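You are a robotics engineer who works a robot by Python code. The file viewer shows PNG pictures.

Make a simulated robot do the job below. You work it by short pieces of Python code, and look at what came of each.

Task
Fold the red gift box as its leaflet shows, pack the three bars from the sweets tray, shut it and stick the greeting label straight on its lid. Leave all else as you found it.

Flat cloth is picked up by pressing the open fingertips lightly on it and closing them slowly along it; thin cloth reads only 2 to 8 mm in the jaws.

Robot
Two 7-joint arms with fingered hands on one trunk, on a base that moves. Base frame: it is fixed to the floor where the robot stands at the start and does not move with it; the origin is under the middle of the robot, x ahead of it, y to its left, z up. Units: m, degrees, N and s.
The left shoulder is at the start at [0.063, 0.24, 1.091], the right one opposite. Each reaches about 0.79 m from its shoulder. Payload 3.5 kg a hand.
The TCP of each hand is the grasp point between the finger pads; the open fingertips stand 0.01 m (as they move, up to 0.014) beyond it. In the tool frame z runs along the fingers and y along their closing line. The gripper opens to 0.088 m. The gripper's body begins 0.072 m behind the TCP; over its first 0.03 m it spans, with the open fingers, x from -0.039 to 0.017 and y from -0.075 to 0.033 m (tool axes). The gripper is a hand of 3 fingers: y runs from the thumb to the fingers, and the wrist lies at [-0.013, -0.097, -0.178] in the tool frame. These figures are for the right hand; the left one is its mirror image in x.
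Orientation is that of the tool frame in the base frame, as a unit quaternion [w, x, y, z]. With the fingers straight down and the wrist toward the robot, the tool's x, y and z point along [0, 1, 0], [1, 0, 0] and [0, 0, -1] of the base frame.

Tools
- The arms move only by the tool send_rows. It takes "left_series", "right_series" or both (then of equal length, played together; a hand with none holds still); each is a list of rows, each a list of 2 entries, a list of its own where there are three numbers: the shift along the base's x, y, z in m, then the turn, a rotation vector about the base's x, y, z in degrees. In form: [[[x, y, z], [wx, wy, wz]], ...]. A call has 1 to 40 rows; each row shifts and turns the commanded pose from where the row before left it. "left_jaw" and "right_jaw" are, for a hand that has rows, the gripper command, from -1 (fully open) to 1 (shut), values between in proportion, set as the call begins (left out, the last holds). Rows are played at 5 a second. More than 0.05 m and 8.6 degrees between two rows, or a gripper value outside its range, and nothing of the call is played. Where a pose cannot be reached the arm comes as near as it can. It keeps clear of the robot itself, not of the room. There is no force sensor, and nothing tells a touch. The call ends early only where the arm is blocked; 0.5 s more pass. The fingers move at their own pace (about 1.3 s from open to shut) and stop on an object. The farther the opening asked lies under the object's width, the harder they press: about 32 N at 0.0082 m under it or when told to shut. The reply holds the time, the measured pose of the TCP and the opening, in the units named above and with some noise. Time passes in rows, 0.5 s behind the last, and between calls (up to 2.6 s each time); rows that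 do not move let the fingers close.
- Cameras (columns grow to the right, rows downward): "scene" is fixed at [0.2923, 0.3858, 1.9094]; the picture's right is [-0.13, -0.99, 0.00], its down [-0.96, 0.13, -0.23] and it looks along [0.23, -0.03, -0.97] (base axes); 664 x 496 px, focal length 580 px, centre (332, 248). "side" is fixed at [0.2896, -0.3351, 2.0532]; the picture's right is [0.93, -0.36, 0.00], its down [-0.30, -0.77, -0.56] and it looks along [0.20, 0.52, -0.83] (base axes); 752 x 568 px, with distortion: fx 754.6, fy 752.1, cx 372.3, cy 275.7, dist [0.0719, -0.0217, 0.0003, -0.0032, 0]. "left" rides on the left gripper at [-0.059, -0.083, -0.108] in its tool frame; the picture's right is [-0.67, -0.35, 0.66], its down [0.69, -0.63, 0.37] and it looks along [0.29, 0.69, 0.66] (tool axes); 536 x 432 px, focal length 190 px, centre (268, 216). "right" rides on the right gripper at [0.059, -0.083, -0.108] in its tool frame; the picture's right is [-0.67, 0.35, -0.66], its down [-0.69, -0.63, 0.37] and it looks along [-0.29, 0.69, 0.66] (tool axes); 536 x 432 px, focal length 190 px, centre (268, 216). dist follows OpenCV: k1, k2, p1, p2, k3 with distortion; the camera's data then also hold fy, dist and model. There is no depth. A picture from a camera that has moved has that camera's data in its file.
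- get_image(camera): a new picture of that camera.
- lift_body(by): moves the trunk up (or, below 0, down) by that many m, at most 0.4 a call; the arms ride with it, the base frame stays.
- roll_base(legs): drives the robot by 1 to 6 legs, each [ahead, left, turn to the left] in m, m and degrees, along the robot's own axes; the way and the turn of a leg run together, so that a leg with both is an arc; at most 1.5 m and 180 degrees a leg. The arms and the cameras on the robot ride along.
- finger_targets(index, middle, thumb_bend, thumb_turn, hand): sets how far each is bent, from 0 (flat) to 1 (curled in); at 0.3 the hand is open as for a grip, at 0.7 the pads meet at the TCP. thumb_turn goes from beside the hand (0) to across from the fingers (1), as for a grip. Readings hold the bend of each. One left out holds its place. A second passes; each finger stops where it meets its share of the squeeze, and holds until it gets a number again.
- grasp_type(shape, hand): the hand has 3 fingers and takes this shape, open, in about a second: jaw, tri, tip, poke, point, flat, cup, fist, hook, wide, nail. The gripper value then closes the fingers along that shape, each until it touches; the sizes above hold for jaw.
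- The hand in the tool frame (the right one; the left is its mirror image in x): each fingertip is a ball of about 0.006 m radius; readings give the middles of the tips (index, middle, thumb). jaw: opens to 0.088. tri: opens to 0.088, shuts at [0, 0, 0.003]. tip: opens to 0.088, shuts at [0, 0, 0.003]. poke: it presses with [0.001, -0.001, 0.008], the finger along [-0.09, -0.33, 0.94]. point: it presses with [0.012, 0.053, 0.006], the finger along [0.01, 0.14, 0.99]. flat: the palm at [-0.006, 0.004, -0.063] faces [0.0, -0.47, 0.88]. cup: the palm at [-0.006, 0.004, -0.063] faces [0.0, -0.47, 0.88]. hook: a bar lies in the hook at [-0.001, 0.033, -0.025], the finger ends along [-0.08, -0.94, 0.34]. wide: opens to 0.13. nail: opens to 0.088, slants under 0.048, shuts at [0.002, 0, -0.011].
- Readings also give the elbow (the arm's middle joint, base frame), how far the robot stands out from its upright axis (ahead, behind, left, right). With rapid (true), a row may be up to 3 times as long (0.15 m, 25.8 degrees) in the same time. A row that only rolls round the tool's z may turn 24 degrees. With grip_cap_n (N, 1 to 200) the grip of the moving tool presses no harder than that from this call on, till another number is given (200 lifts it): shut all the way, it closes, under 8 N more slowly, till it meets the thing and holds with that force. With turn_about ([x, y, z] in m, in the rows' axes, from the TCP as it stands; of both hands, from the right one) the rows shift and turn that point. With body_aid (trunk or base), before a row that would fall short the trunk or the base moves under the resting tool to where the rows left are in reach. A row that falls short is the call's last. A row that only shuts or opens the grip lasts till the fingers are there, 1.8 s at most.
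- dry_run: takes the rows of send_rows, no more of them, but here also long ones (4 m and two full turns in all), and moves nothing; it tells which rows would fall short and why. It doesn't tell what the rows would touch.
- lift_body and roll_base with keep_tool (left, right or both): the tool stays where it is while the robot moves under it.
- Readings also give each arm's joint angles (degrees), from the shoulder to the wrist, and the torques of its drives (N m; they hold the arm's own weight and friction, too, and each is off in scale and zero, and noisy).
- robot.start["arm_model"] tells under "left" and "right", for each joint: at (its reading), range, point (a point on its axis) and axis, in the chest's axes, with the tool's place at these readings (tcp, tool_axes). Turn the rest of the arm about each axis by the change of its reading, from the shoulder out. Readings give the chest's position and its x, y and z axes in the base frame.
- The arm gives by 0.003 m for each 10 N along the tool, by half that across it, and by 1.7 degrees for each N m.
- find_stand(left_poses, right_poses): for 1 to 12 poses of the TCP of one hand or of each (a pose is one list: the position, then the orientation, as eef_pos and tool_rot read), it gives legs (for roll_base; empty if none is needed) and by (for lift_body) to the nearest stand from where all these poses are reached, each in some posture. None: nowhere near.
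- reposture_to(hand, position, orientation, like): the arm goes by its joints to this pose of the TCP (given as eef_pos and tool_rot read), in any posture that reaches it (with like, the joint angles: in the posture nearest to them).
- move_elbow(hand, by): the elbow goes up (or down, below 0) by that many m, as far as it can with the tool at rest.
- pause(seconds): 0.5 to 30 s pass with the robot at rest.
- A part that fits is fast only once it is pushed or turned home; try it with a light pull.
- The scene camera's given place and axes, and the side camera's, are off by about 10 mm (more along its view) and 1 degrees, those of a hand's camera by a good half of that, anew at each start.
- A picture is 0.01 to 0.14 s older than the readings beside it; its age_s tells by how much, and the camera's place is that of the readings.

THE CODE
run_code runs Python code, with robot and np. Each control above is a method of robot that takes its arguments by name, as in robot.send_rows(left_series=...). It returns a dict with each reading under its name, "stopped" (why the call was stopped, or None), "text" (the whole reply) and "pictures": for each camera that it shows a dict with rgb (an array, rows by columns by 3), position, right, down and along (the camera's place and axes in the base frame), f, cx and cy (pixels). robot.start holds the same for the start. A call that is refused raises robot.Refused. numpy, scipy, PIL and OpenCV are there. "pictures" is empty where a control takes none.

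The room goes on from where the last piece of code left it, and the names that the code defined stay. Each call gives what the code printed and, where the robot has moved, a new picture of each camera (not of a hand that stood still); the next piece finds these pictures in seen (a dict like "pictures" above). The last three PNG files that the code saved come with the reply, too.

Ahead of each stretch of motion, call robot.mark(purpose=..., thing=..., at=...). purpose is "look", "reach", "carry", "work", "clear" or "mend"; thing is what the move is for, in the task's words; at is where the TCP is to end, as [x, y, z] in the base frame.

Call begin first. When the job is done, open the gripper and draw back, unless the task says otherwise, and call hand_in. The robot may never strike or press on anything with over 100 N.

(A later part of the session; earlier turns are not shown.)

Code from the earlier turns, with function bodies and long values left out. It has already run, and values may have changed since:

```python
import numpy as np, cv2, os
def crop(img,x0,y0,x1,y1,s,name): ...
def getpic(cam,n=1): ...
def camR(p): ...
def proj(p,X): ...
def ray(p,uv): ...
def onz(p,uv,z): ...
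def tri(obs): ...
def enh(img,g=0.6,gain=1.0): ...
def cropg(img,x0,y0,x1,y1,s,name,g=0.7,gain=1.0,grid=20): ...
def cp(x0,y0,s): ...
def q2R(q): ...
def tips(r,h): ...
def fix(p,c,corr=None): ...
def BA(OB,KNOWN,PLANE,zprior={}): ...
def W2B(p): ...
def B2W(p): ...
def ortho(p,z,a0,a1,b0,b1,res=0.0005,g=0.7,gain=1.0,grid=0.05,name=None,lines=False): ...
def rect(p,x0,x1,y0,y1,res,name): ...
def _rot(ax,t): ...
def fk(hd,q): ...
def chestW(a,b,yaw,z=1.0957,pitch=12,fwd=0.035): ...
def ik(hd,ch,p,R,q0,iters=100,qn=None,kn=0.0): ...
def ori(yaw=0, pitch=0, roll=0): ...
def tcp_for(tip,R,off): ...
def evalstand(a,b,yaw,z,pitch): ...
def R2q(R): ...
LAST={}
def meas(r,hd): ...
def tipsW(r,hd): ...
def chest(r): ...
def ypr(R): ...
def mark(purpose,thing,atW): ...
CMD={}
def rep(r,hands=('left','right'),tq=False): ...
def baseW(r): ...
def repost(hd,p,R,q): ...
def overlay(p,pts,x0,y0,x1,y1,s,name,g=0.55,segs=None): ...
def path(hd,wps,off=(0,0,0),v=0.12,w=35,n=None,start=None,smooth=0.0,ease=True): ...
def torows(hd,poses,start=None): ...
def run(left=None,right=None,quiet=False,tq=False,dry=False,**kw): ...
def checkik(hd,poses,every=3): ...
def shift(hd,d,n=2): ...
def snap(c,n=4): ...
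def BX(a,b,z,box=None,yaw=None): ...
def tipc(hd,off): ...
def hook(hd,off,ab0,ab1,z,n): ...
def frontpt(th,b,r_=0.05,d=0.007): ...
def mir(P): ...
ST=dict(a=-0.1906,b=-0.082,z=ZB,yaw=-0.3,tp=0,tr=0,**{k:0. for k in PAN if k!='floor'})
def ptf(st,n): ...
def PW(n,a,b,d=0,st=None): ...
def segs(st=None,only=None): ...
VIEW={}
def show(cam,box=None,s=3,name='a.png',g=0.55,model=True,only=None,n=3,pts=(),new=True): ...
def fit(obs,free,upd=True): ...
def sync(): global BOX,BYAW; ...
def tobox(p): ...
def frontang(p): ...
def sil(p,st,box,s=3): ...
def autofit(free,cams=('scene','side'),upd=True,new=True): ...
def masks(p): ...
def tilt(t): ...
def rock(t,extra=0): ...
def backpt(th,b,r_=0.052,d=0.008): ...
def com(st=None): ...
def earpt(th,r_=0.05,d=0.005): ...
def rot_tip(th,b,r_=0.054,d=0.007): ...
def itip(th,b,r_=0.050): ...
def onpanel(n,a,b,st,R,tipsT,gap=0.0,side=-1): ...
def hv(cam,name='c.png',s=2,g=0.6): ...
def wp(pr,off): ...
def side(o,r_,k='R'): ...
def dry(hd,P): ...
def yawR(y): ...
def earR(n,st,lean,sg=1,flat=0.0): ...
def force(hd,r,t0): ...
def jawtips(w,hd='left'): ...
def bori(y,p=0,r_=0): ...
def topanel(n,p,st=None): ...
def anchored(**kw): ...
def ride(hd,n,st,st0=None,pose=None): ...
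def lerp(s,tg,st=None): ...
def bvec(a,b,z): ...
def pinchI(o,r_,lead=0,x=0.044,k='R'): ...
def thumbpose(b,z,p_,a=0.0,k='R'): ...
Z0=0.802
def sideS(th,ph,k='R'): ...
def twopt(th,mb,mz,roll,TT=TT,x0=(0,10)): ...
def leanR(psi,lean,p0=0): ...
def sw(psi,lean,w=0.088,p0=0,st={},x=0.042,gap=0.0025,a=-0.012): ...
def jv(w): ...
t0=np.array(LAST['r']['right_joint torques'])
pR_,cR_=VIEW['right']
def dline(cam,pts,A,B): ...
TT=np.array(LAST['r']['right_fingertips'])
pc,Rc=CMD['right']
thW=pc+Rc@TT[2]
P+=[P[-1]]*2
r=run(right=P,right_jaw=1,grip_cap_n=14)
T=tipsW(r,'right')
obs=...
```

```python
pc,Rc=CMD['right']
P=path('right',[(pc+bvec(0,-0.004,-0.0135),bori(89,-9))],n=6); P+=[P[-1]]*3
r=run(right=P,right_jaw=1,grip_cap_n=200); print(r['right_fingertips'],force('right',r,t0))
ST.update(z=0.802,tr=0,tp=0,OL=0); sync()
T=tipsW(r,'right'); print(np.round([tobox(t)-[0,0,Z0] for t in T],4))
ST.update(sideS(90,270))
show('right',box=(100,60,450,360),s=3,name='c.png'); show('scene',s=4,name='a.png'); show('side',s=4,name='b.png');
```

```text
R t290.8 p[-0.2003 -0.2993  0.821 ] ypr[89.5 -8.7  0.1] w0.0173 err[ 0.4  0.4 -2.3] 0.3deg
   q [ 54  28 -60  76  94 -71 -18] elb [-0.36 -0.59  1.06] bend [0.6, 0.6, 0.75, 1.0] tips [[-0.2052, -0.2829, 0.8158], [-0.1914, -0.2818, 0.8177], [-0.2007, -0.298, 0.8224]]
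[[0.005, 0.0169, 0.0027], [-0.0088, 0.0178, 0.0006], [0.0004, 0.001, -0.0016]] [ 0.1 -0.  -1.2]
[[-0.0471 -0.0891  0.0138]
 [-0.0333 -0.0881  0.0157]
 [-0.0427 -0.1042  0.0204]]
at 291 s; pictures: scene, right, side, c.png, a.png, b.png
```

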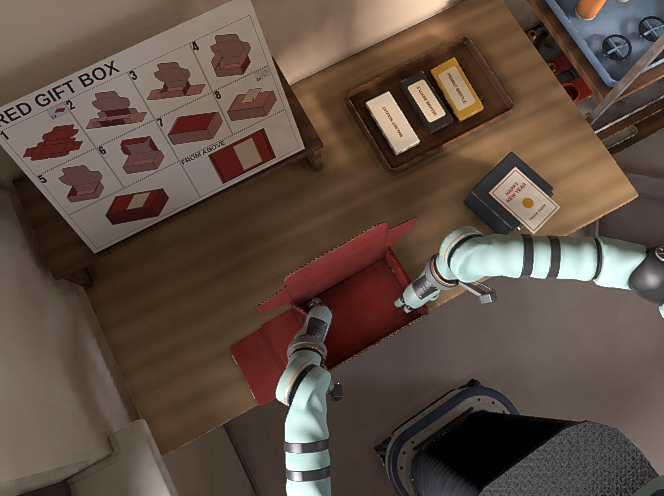

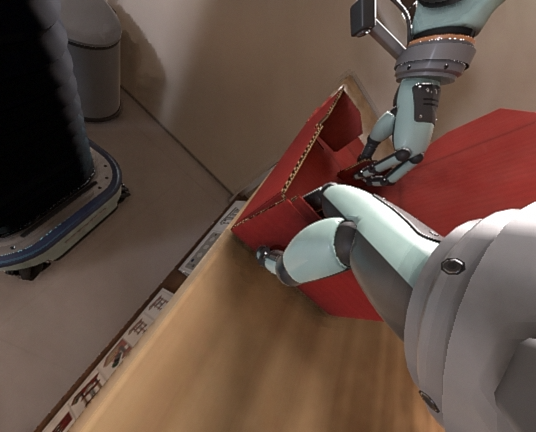

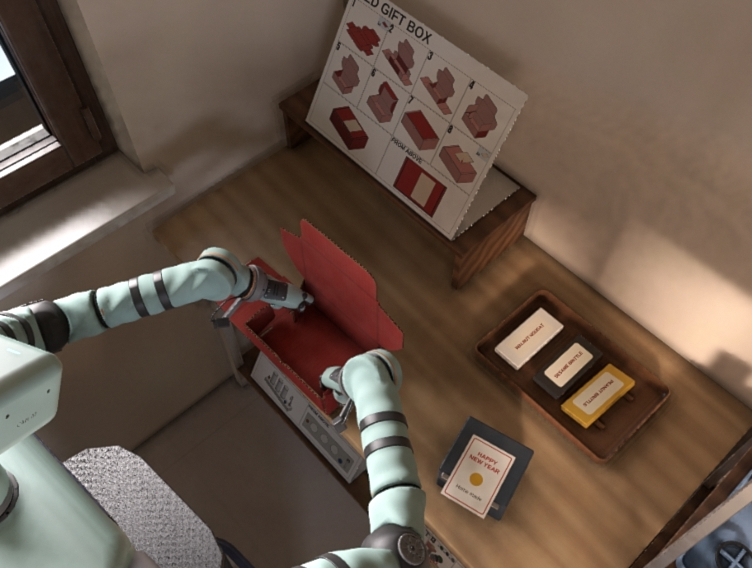

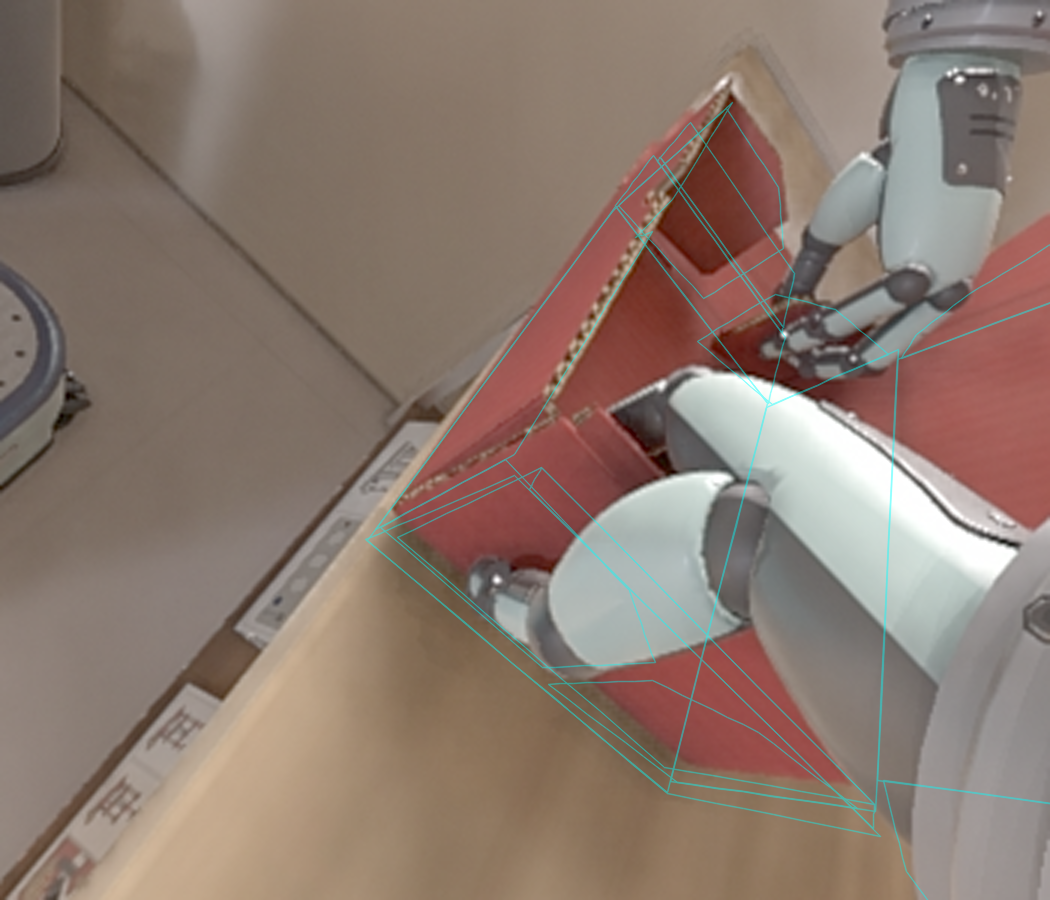

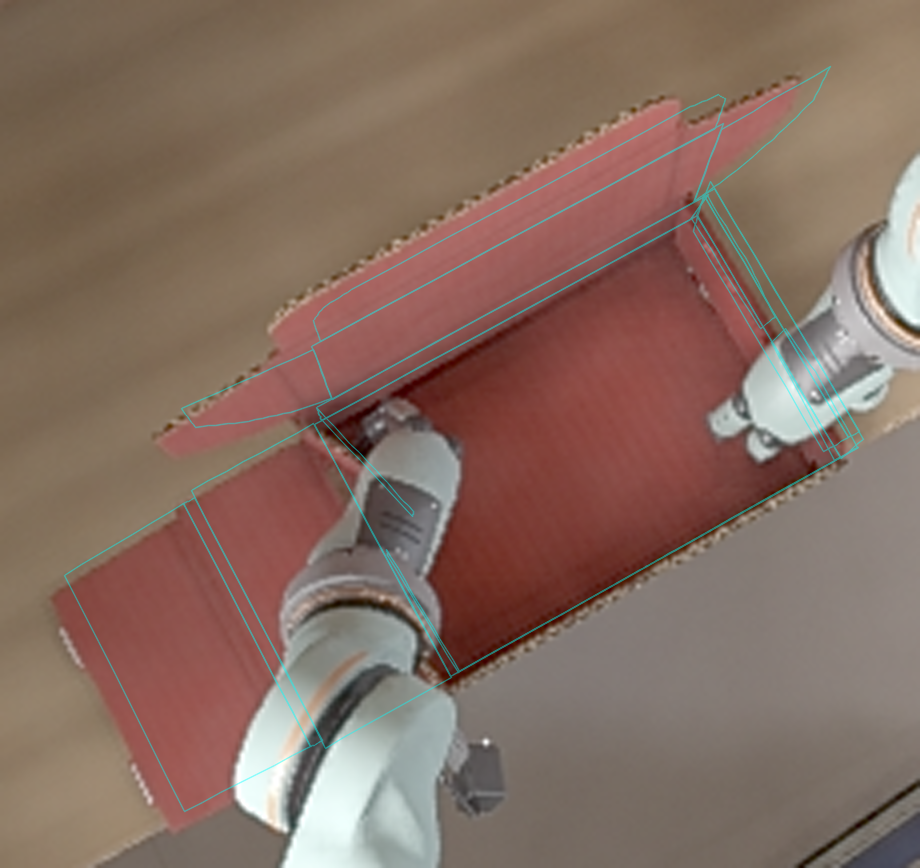

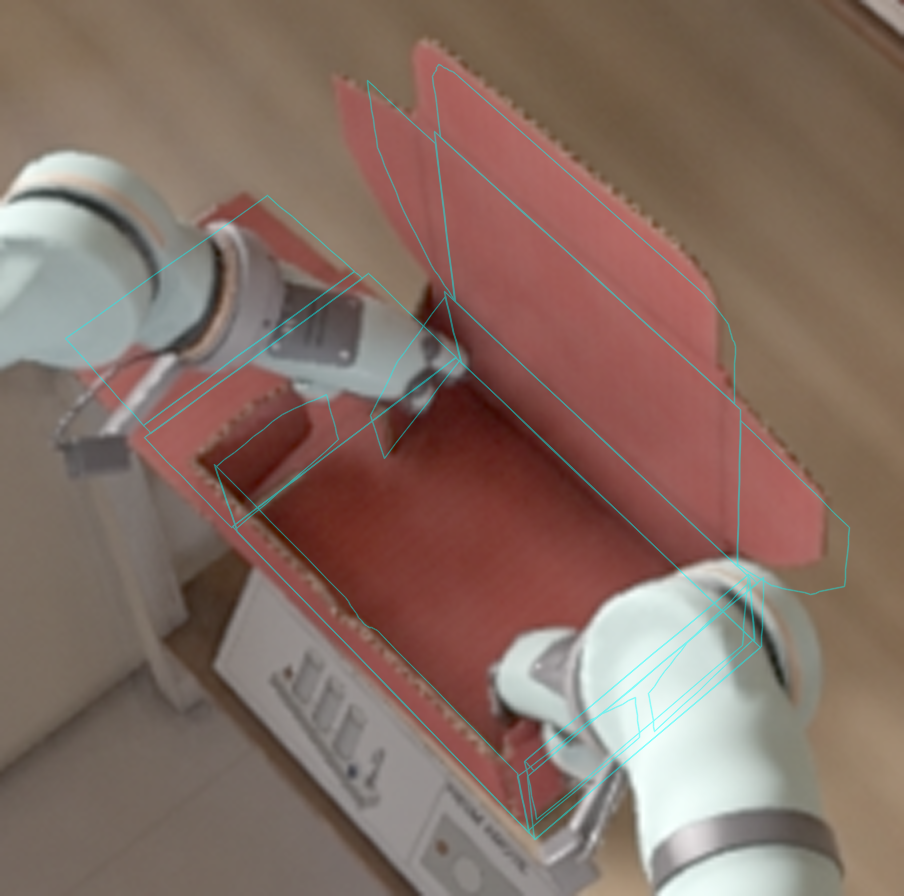

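```python
obs=[('scene',(51,597),'IL',0.0633,0.2495),('scene',(174,833),'IL',-0.0633,0.2495),('scene',(848,452),'OR',-0.07,-0.177),('scene',(695,195),'OR',0.07,-0.177),
('side',(245,192),'IL',0.0633,0.2495),('side',(197,455),'F',-0.137,0.105),('side',(334,76),'DL',0.246,0.157),('side',(828,497),'DR',0.246,-0.157),('scene',(153,437),'DL',0.246,0.157),('scene',(800,74),'DR',0.246,-0.157),
('right',(730,88),'F',-0.137,0.105),('right',(548,402),'F',-0.137,-0.105),('right',(392,510),'floor',-0.0695,-0.109),('right',(556,418),'OR',-0.07,-0.177),('right',(690,765),'floor',0.0695,-0.109)]
fit(obs,['a','b','z','tr','tp','yaw','F','B','OR','OL']); print(ST); sync()
print([np.round(PW('floor',a,b,0,ST),4).tolist() for a in(-0.07,0.07) for b in (-0.109,0.109)])
rr=robot.get_image(camera='right'); print(rr.get('right_width'),rr.get('right_fingertips'))
show('scene',box=(365,235,445,325),s=10,name='a.png',n=8,model=False); show('scene',box=(365,235,445,325),s=10,name='b.png',new=False); hv('left');
```

```text
{'a': -0.1614, 'b': -0.1849, 'z': 0.8053, 'tr': -1.9, 'tp': 0.2, 'yaw': 1.1, 'F': 87.8, 'B': 93.4, 'OR': 90.9, 'OL': 1.7} res [ 0.3 -0.4  0.3 -0.5 -0.3 -0.2 -1.5 -0.4  0.2 -0.2 -1.1  0.4  0.9 -1.8
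 -1.4 -0.9  0.1 -0.1  0.6  0.9 -0.1 -0.8  0.8  0.2 -1.   0.5 -0.5  0.3
 -0.6  0.1]
{'a': -0.1614389117583867, 'b': -0.1849194189275776, 'z': 0.8053278865308787, 'yaw': 1.1189173129741723, 'tp': 0.2153060620981833, 'tr': -1.851763775464213, 'F': 87.79025197740168, 'B': 93.4473990597303, 'FL': 87.5536459918667, 'FR': 88, 'BL': 105, 'BR': 88, 'lid': -4, 'DL': -8, 'DR': -5, 'T': 0.0, 'OL': 1.725295043135429, 'SL': 0.0, 'IL': 0.0, 'OR': 90.90231354274339, 'SR': 90.0, 'IR': 90.0}
[[-0.2293, -0.2952, 0.8086], [-0.2335, -0.0774, 0.8015], [-0.0893, -0.2925, 0.8091], [-0.0936, -0.0746, 0.8021]]
None None
at 291 s; pictures: a.png, b.png, c.png
```

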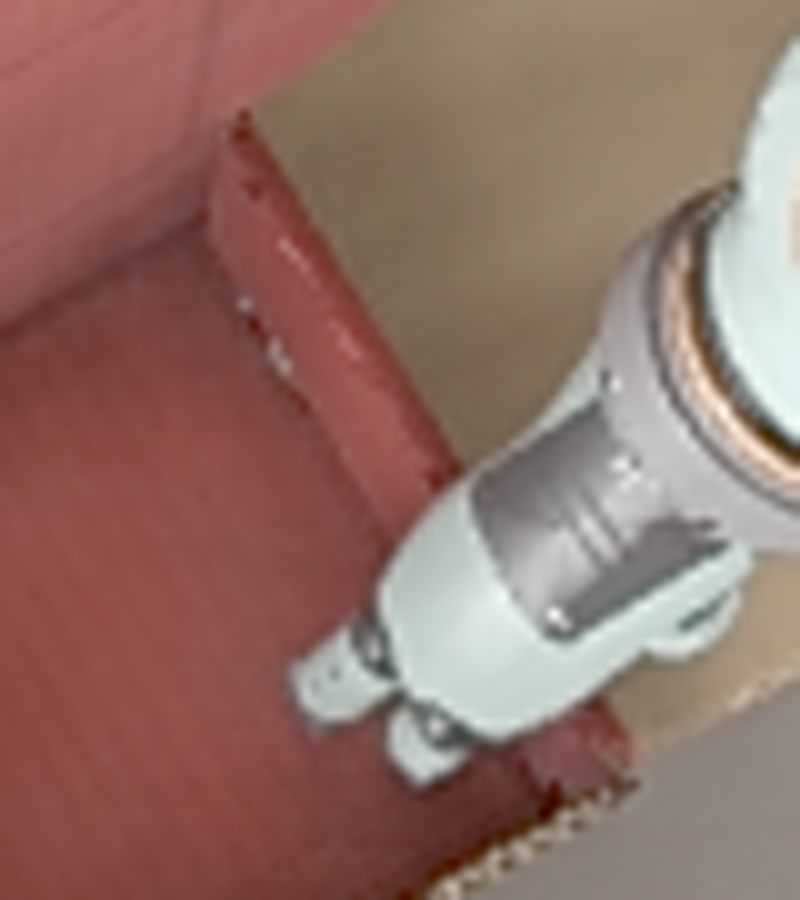

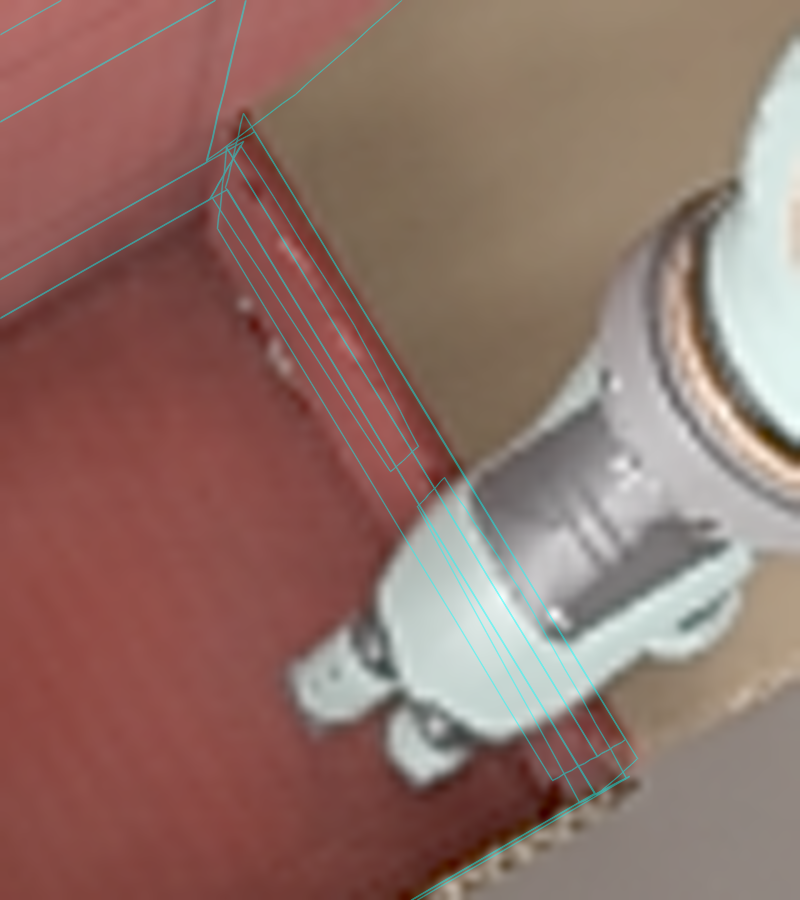

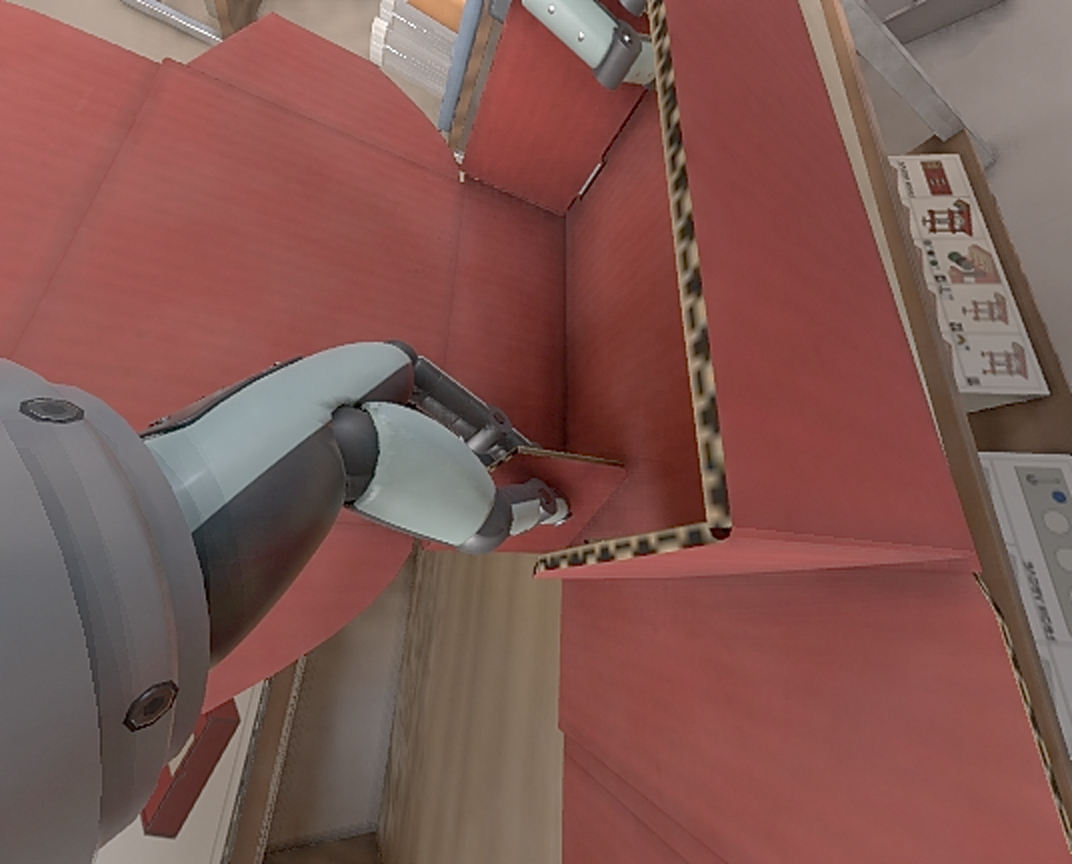

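```python
ST['DL']=-8
show('left',box=(215,20,335,125),s=9,name='a.png',n=8,model=False,g=0.5); show('left',box=(215,20,335,125),s=9,name='b.png',new=False,g=0.5,only=['floor','IR','SR','OR','B'],pts=[PW('floor',0.024,-0.102,0.001,ST),PW('floor',0.048,-0.102,0.001,ST)]);
```

```text
at 291 s; pictures: a.png, b.png
```

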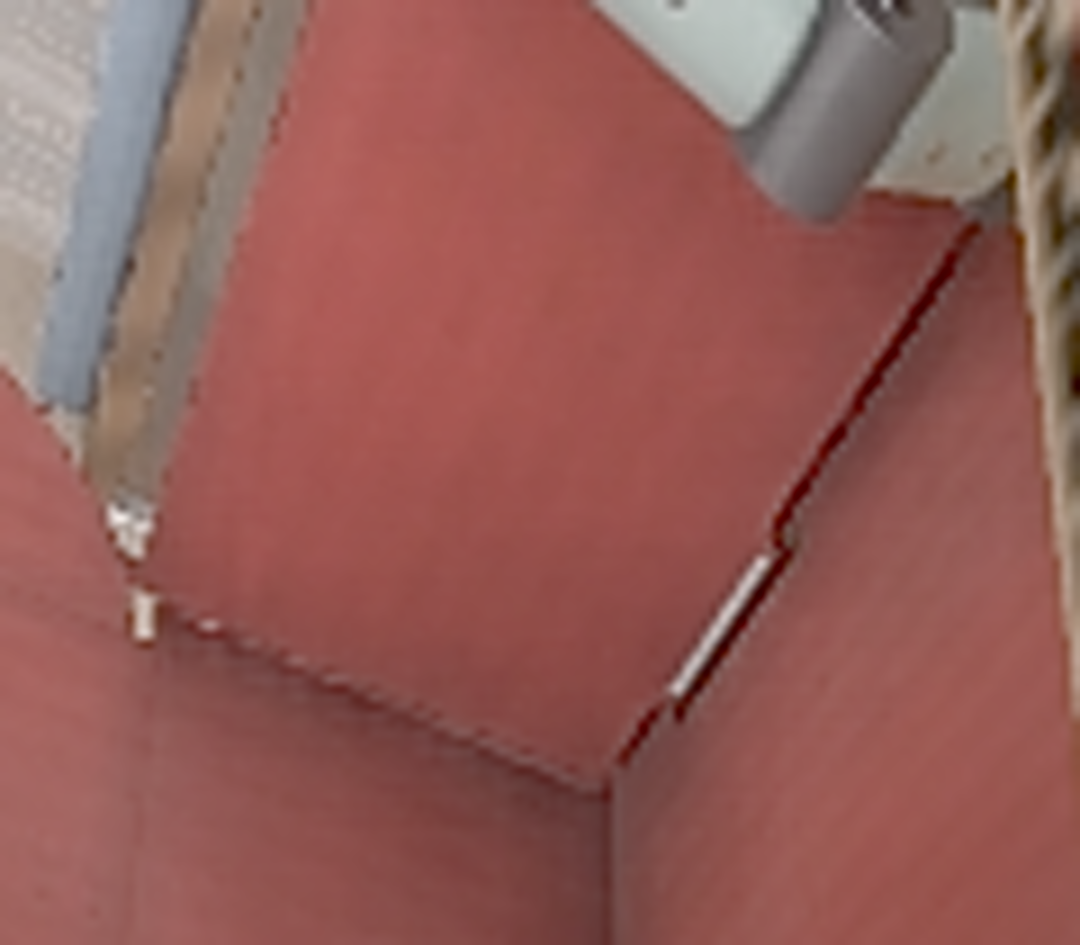

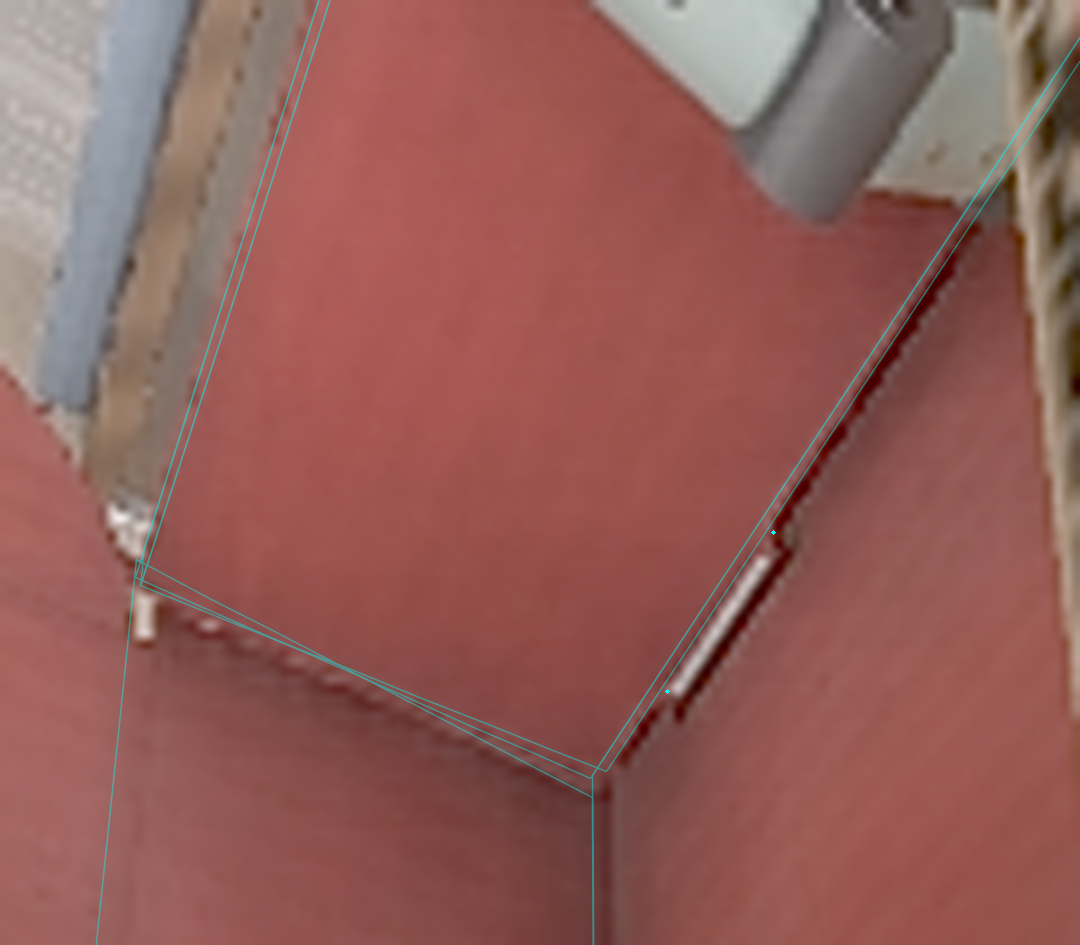

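```python
pc,Rc=CMD['right']
P=path('right',[(pc+bvec(0,0.003,-0.003),bori(90,-4))],n=3); P+=[P[-1]]*2
r=run(right=P,right_jaw=jv(0.032)); print(r['right_fingertips'],force('right',r,t0))
ST.update(z=0.802,tr=0,tp=0,OL=0); sync()
T=tipsW(r,'right'); print(np.round([tobox(t)-[0,0,Z0] for t in T],4))
show('left',box=(215,20,335,125),s=9,name='c.png',n=6,model=False,g=0.5); show('scene',s=4,name='a.png'); show('right',box=(100,60,450,360),s=3,name='b.png');
```

```text
R t292.9 p[-0.2002 -0.2961  0.817 ] ypr[91.1 -4.2 -0.3] w0.0369 err[ 0.6  0.6 -3.3] 0.4deg
   q [ 52  28 -57  76  96 -68 -25] elb [-0.37 -0.6   1.05] bend [0.52, 0.53, 0.55, 1.0] tips [[-0.2049, -0.2709, 0.8117], [-0.1913, -0.271, 0.8119], [-0.2006, -0.3181, 0.8166]]
[[0.0043, 0.0256, 0.0034], [-0.0093, 0.0252, 0.0033], [0.0008, -0.0219, 0.002]] [-0.4 -1.4  0.6]
[[-0.0452 -0.0851  0.0097]
 [-0.0316 -0.0855  0.0099]
 [-0.0417 -0.1324  0.0146]]
at 293 s; pictures: scene, right, side, c.png, a.png, b.png
```

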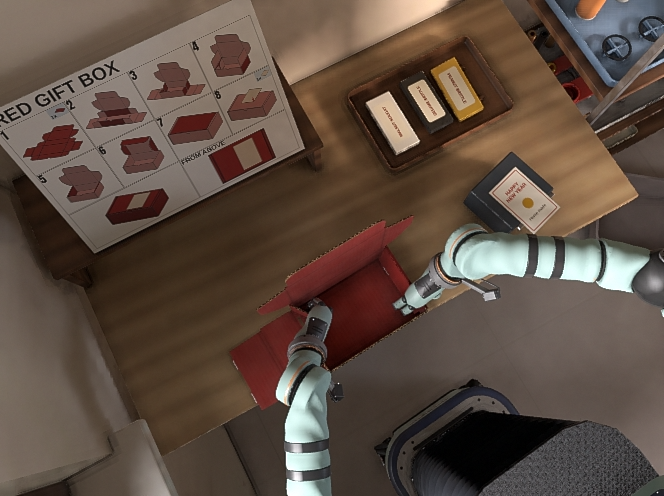

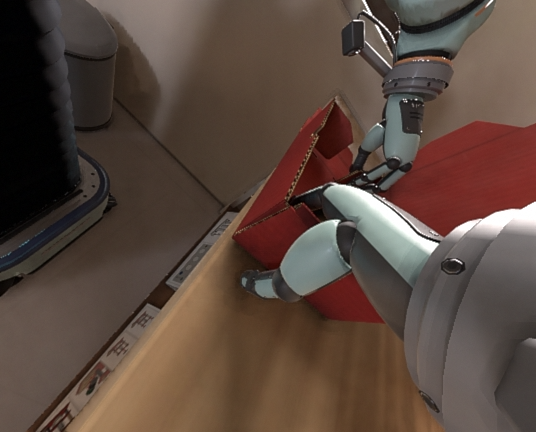

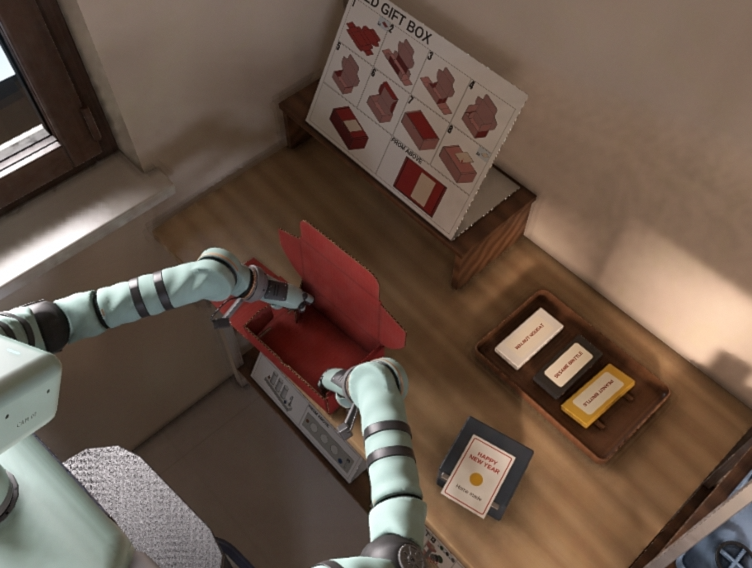

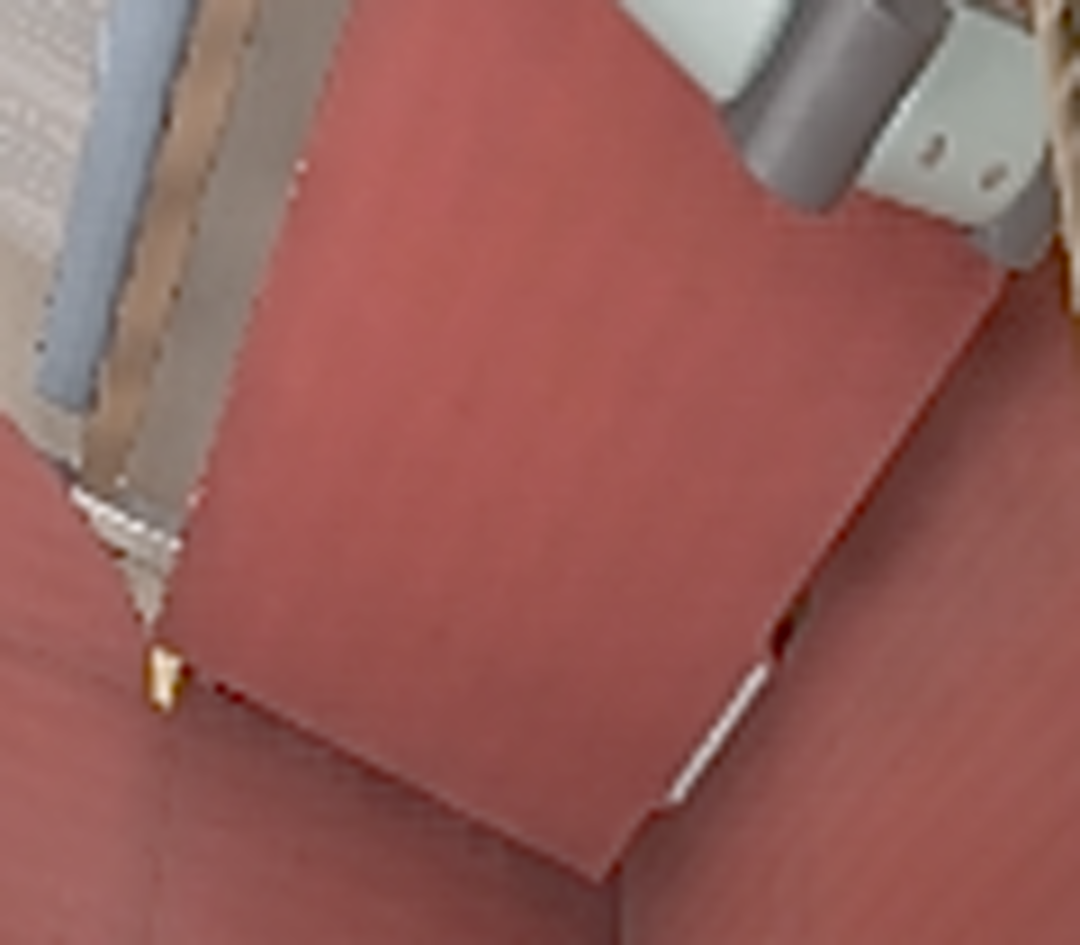

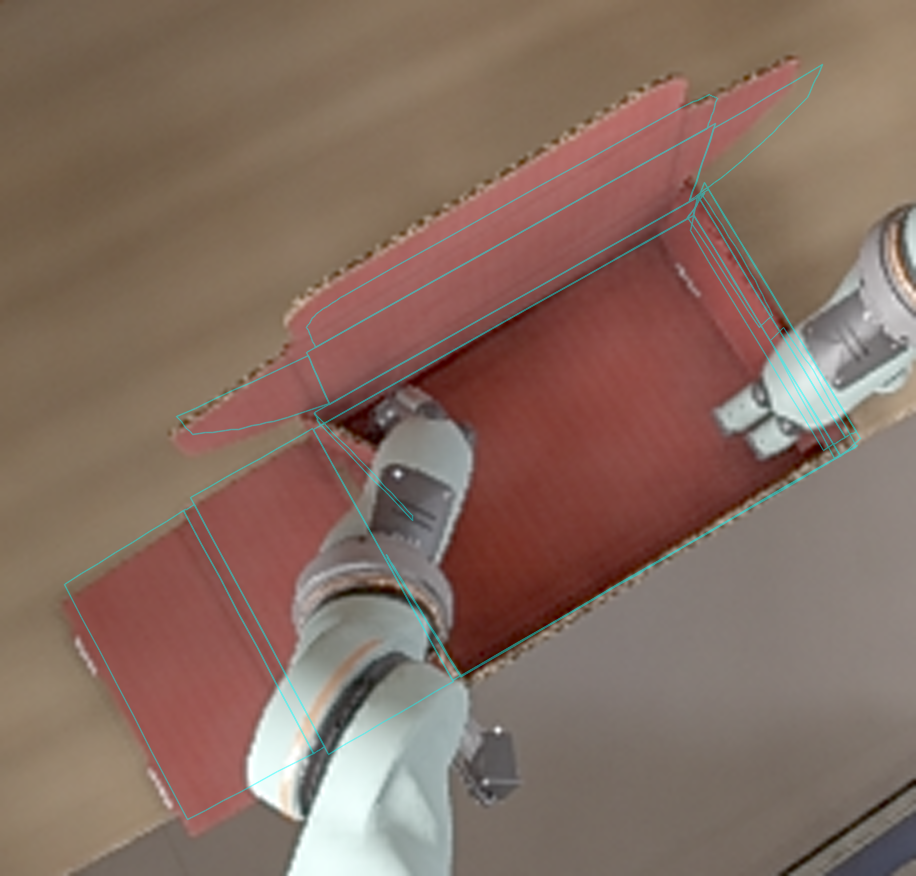

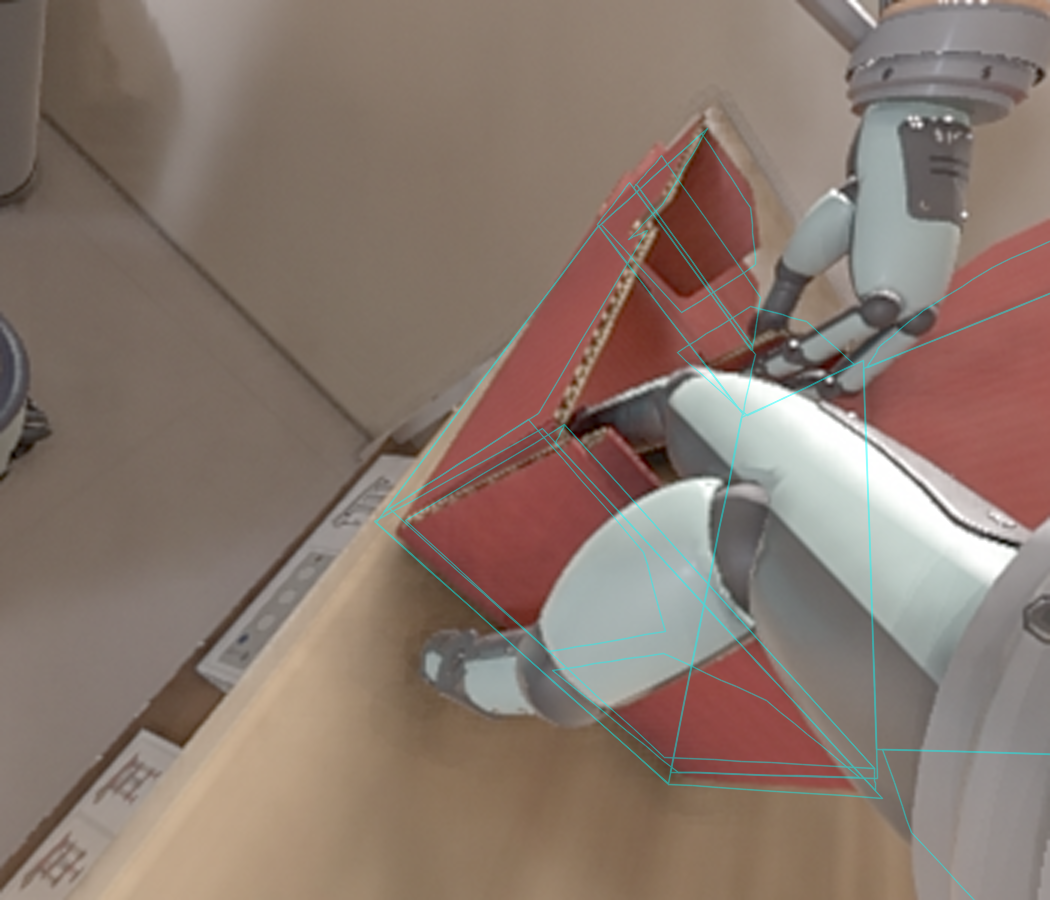

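```python
obs=[('scene',(61,602),'IL',0.0633,0.2495),('scene',(191,836),'IL',-0.0633,0.2495),('scene',(690,182),'OR',0.07,-0.177),('scene',(170,432),'DL',0.246,0.157),('scene',(797,56),'DR',0.246,-0.157),('scene',(660,238),'IR',0.0633,-0.2495),
('right',(712,118),'F',-0.137,0.105),('right',(557,420),'F',-0.137,-0.105),('right',(400,532),'floor',-0.0695,-0.109),('right',(672,782),'floor',0.0695,-0.109),('right',(562,445),'OR',-0.07,-0.177)]
fit(obs,['a','b','yaw','F','B','OR','IR']); print(ST); sync()
show('right',box=(265,180,335,240),s=14,name='a.png',n=8,model=False,g=0.5); show('right',box=(265,180,335,240),s=14,name='b.png',new=False,g=0.5,only=['IR','SR','OR','F'])
T=tipsW(r,'right'); print(np.round([tobox(t)-[0,0,Z0] for t in T],4))
show('side',box=(330,320,420,400),s=10,name='c.png',n=8,model=False);
```

```text
{'a': -0.1594, 'b': -0.1809, 'yaw': 2.9, 'F': 86.7, 'B': 93.5, 'OR': 90.3, 'IR': 82.2} res [-0.5 -0.4 -0.4 -0.9 -0.6 -1.  -0.9 -0.5  1.1  0.4 -0.3 -0.5 -2.5  1.4
 -0.8  1.1 -2.2 -0.4  2.7 -2.8  0.   0. ]
{'a': -0.15938322497682264, 'b': -0.18094370175776886, 'z': 0.802, 'yaw': 2.9496479864014864, 'tp': 0, 'tr': 0, 'F': 86.74294015889382, 'B': 93.51137351715093, 'FL': 87.5536459918667, 'FR': 88, 'BL': 105, 'BR': 88, 'lid': -4, 'DL': -8, 'DR': -5, 'T': 0.0, 'OL': 0, 'SL': 0.0, 'IL': 0.0, 'OR': 90.3298569845253, 'SR': 90.0, 'IR': 82.17853995920589}
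[[-0.0501 -0.0875  0.0097]
 [-0.0365 -0.0883  0.0099]
 [-0.0482 -0.1349  0.0146]]
at 293 s; pictures: a.png, b.png, c.png
```

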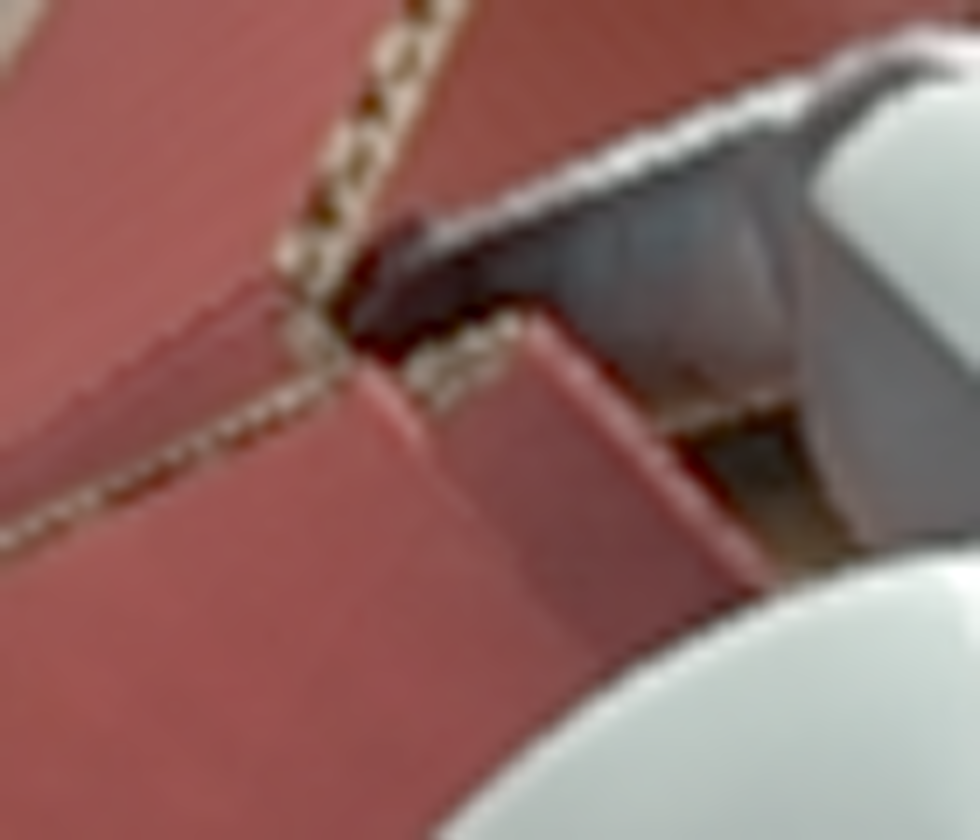

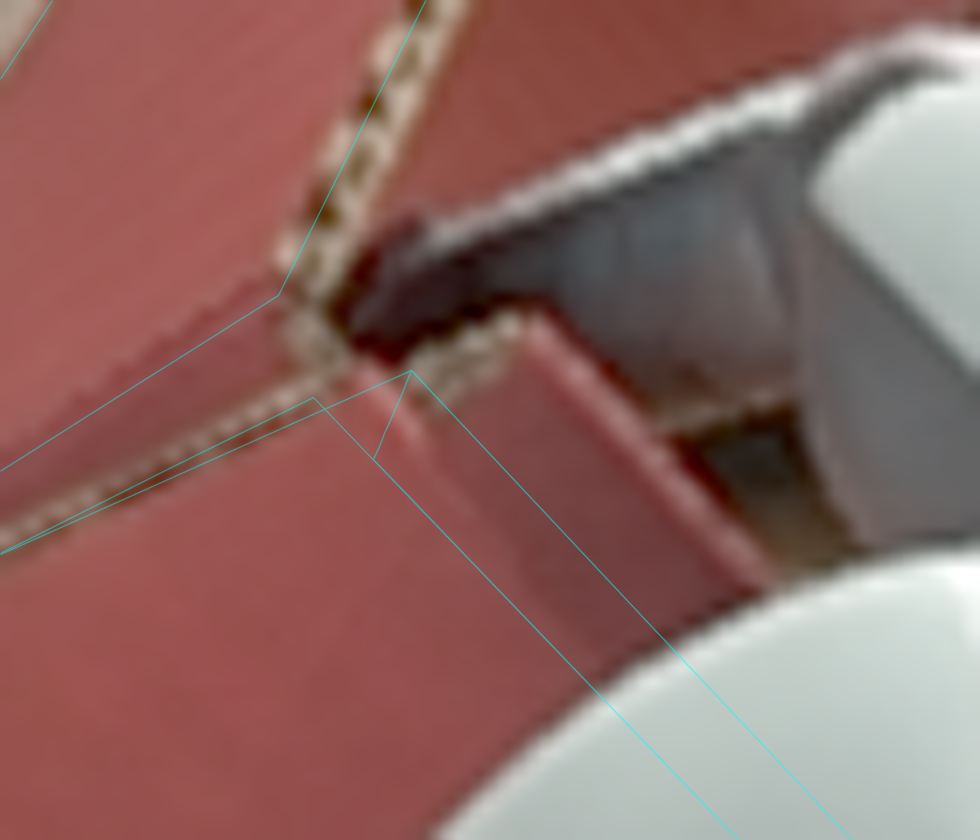

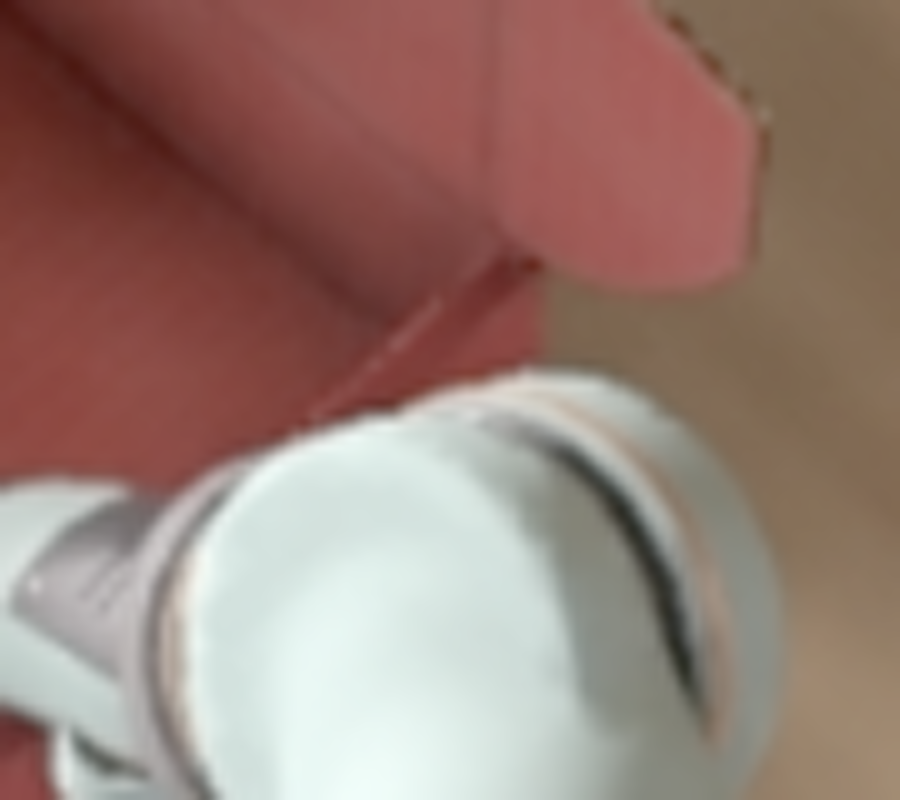

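```python
pc,Rc=CMD['right']
P=path('right',[(pc+bvec(0,-0.002,0.003),bori(90,10))],n=5); P+=[P[-1]]*3
t0=np.array(LAST['r']['right_joint torques'])
mark('work','red gift box: right tabs into slots',P[-1][0])
r=run(right=P,right_jaw=1,grip_cap_n=10); print(r['right_fingertips'],force('right',r,t0))
T=tipsW(r,'right'); print(np.round([tobox(t)-[0,0,Z0] for t in T],4))
show('left',box=(215,0,335,125),s=8,name='c.png',n=6,model=False,g=0.5); show('scene',s=4,name='a.png'); show('right',box=(200,150,380,330),s=6,name='b.png',model=False);
```

```text
R t295.0 p[-0.1997 -0.297   0.8212] ypr[93.1 10.1 -0.4] w0.0225 err[ 1.1  1.7 -2.1] 0.5deg
   q [ 45  29 -48  74 107 -64 -44] elb [-0.39 -0.61  1.03] bend [0.52, 0.51, 0.7, 1.0] tips [[-0.2054, -0.2714, 0.8223], [-0.1921, -0.2699, 0.8225], [-0.1989, -0.3035, 0.817]]
[[0.0043, 0.0256, 0.0034], [-0.009, 0.0264, 0.0035], [-0.0004, -0.0072, 0.003]] [-2.2 -0.9  0.6]
[[-0.0506 -0.088   0.0203]
 [-0.0373 -0.0872  0.0205]
 [-0.0457 -0.1203  0.015 ]]
at 295 s; pictures: scene, right, side, c.png, a.png, b.png
```

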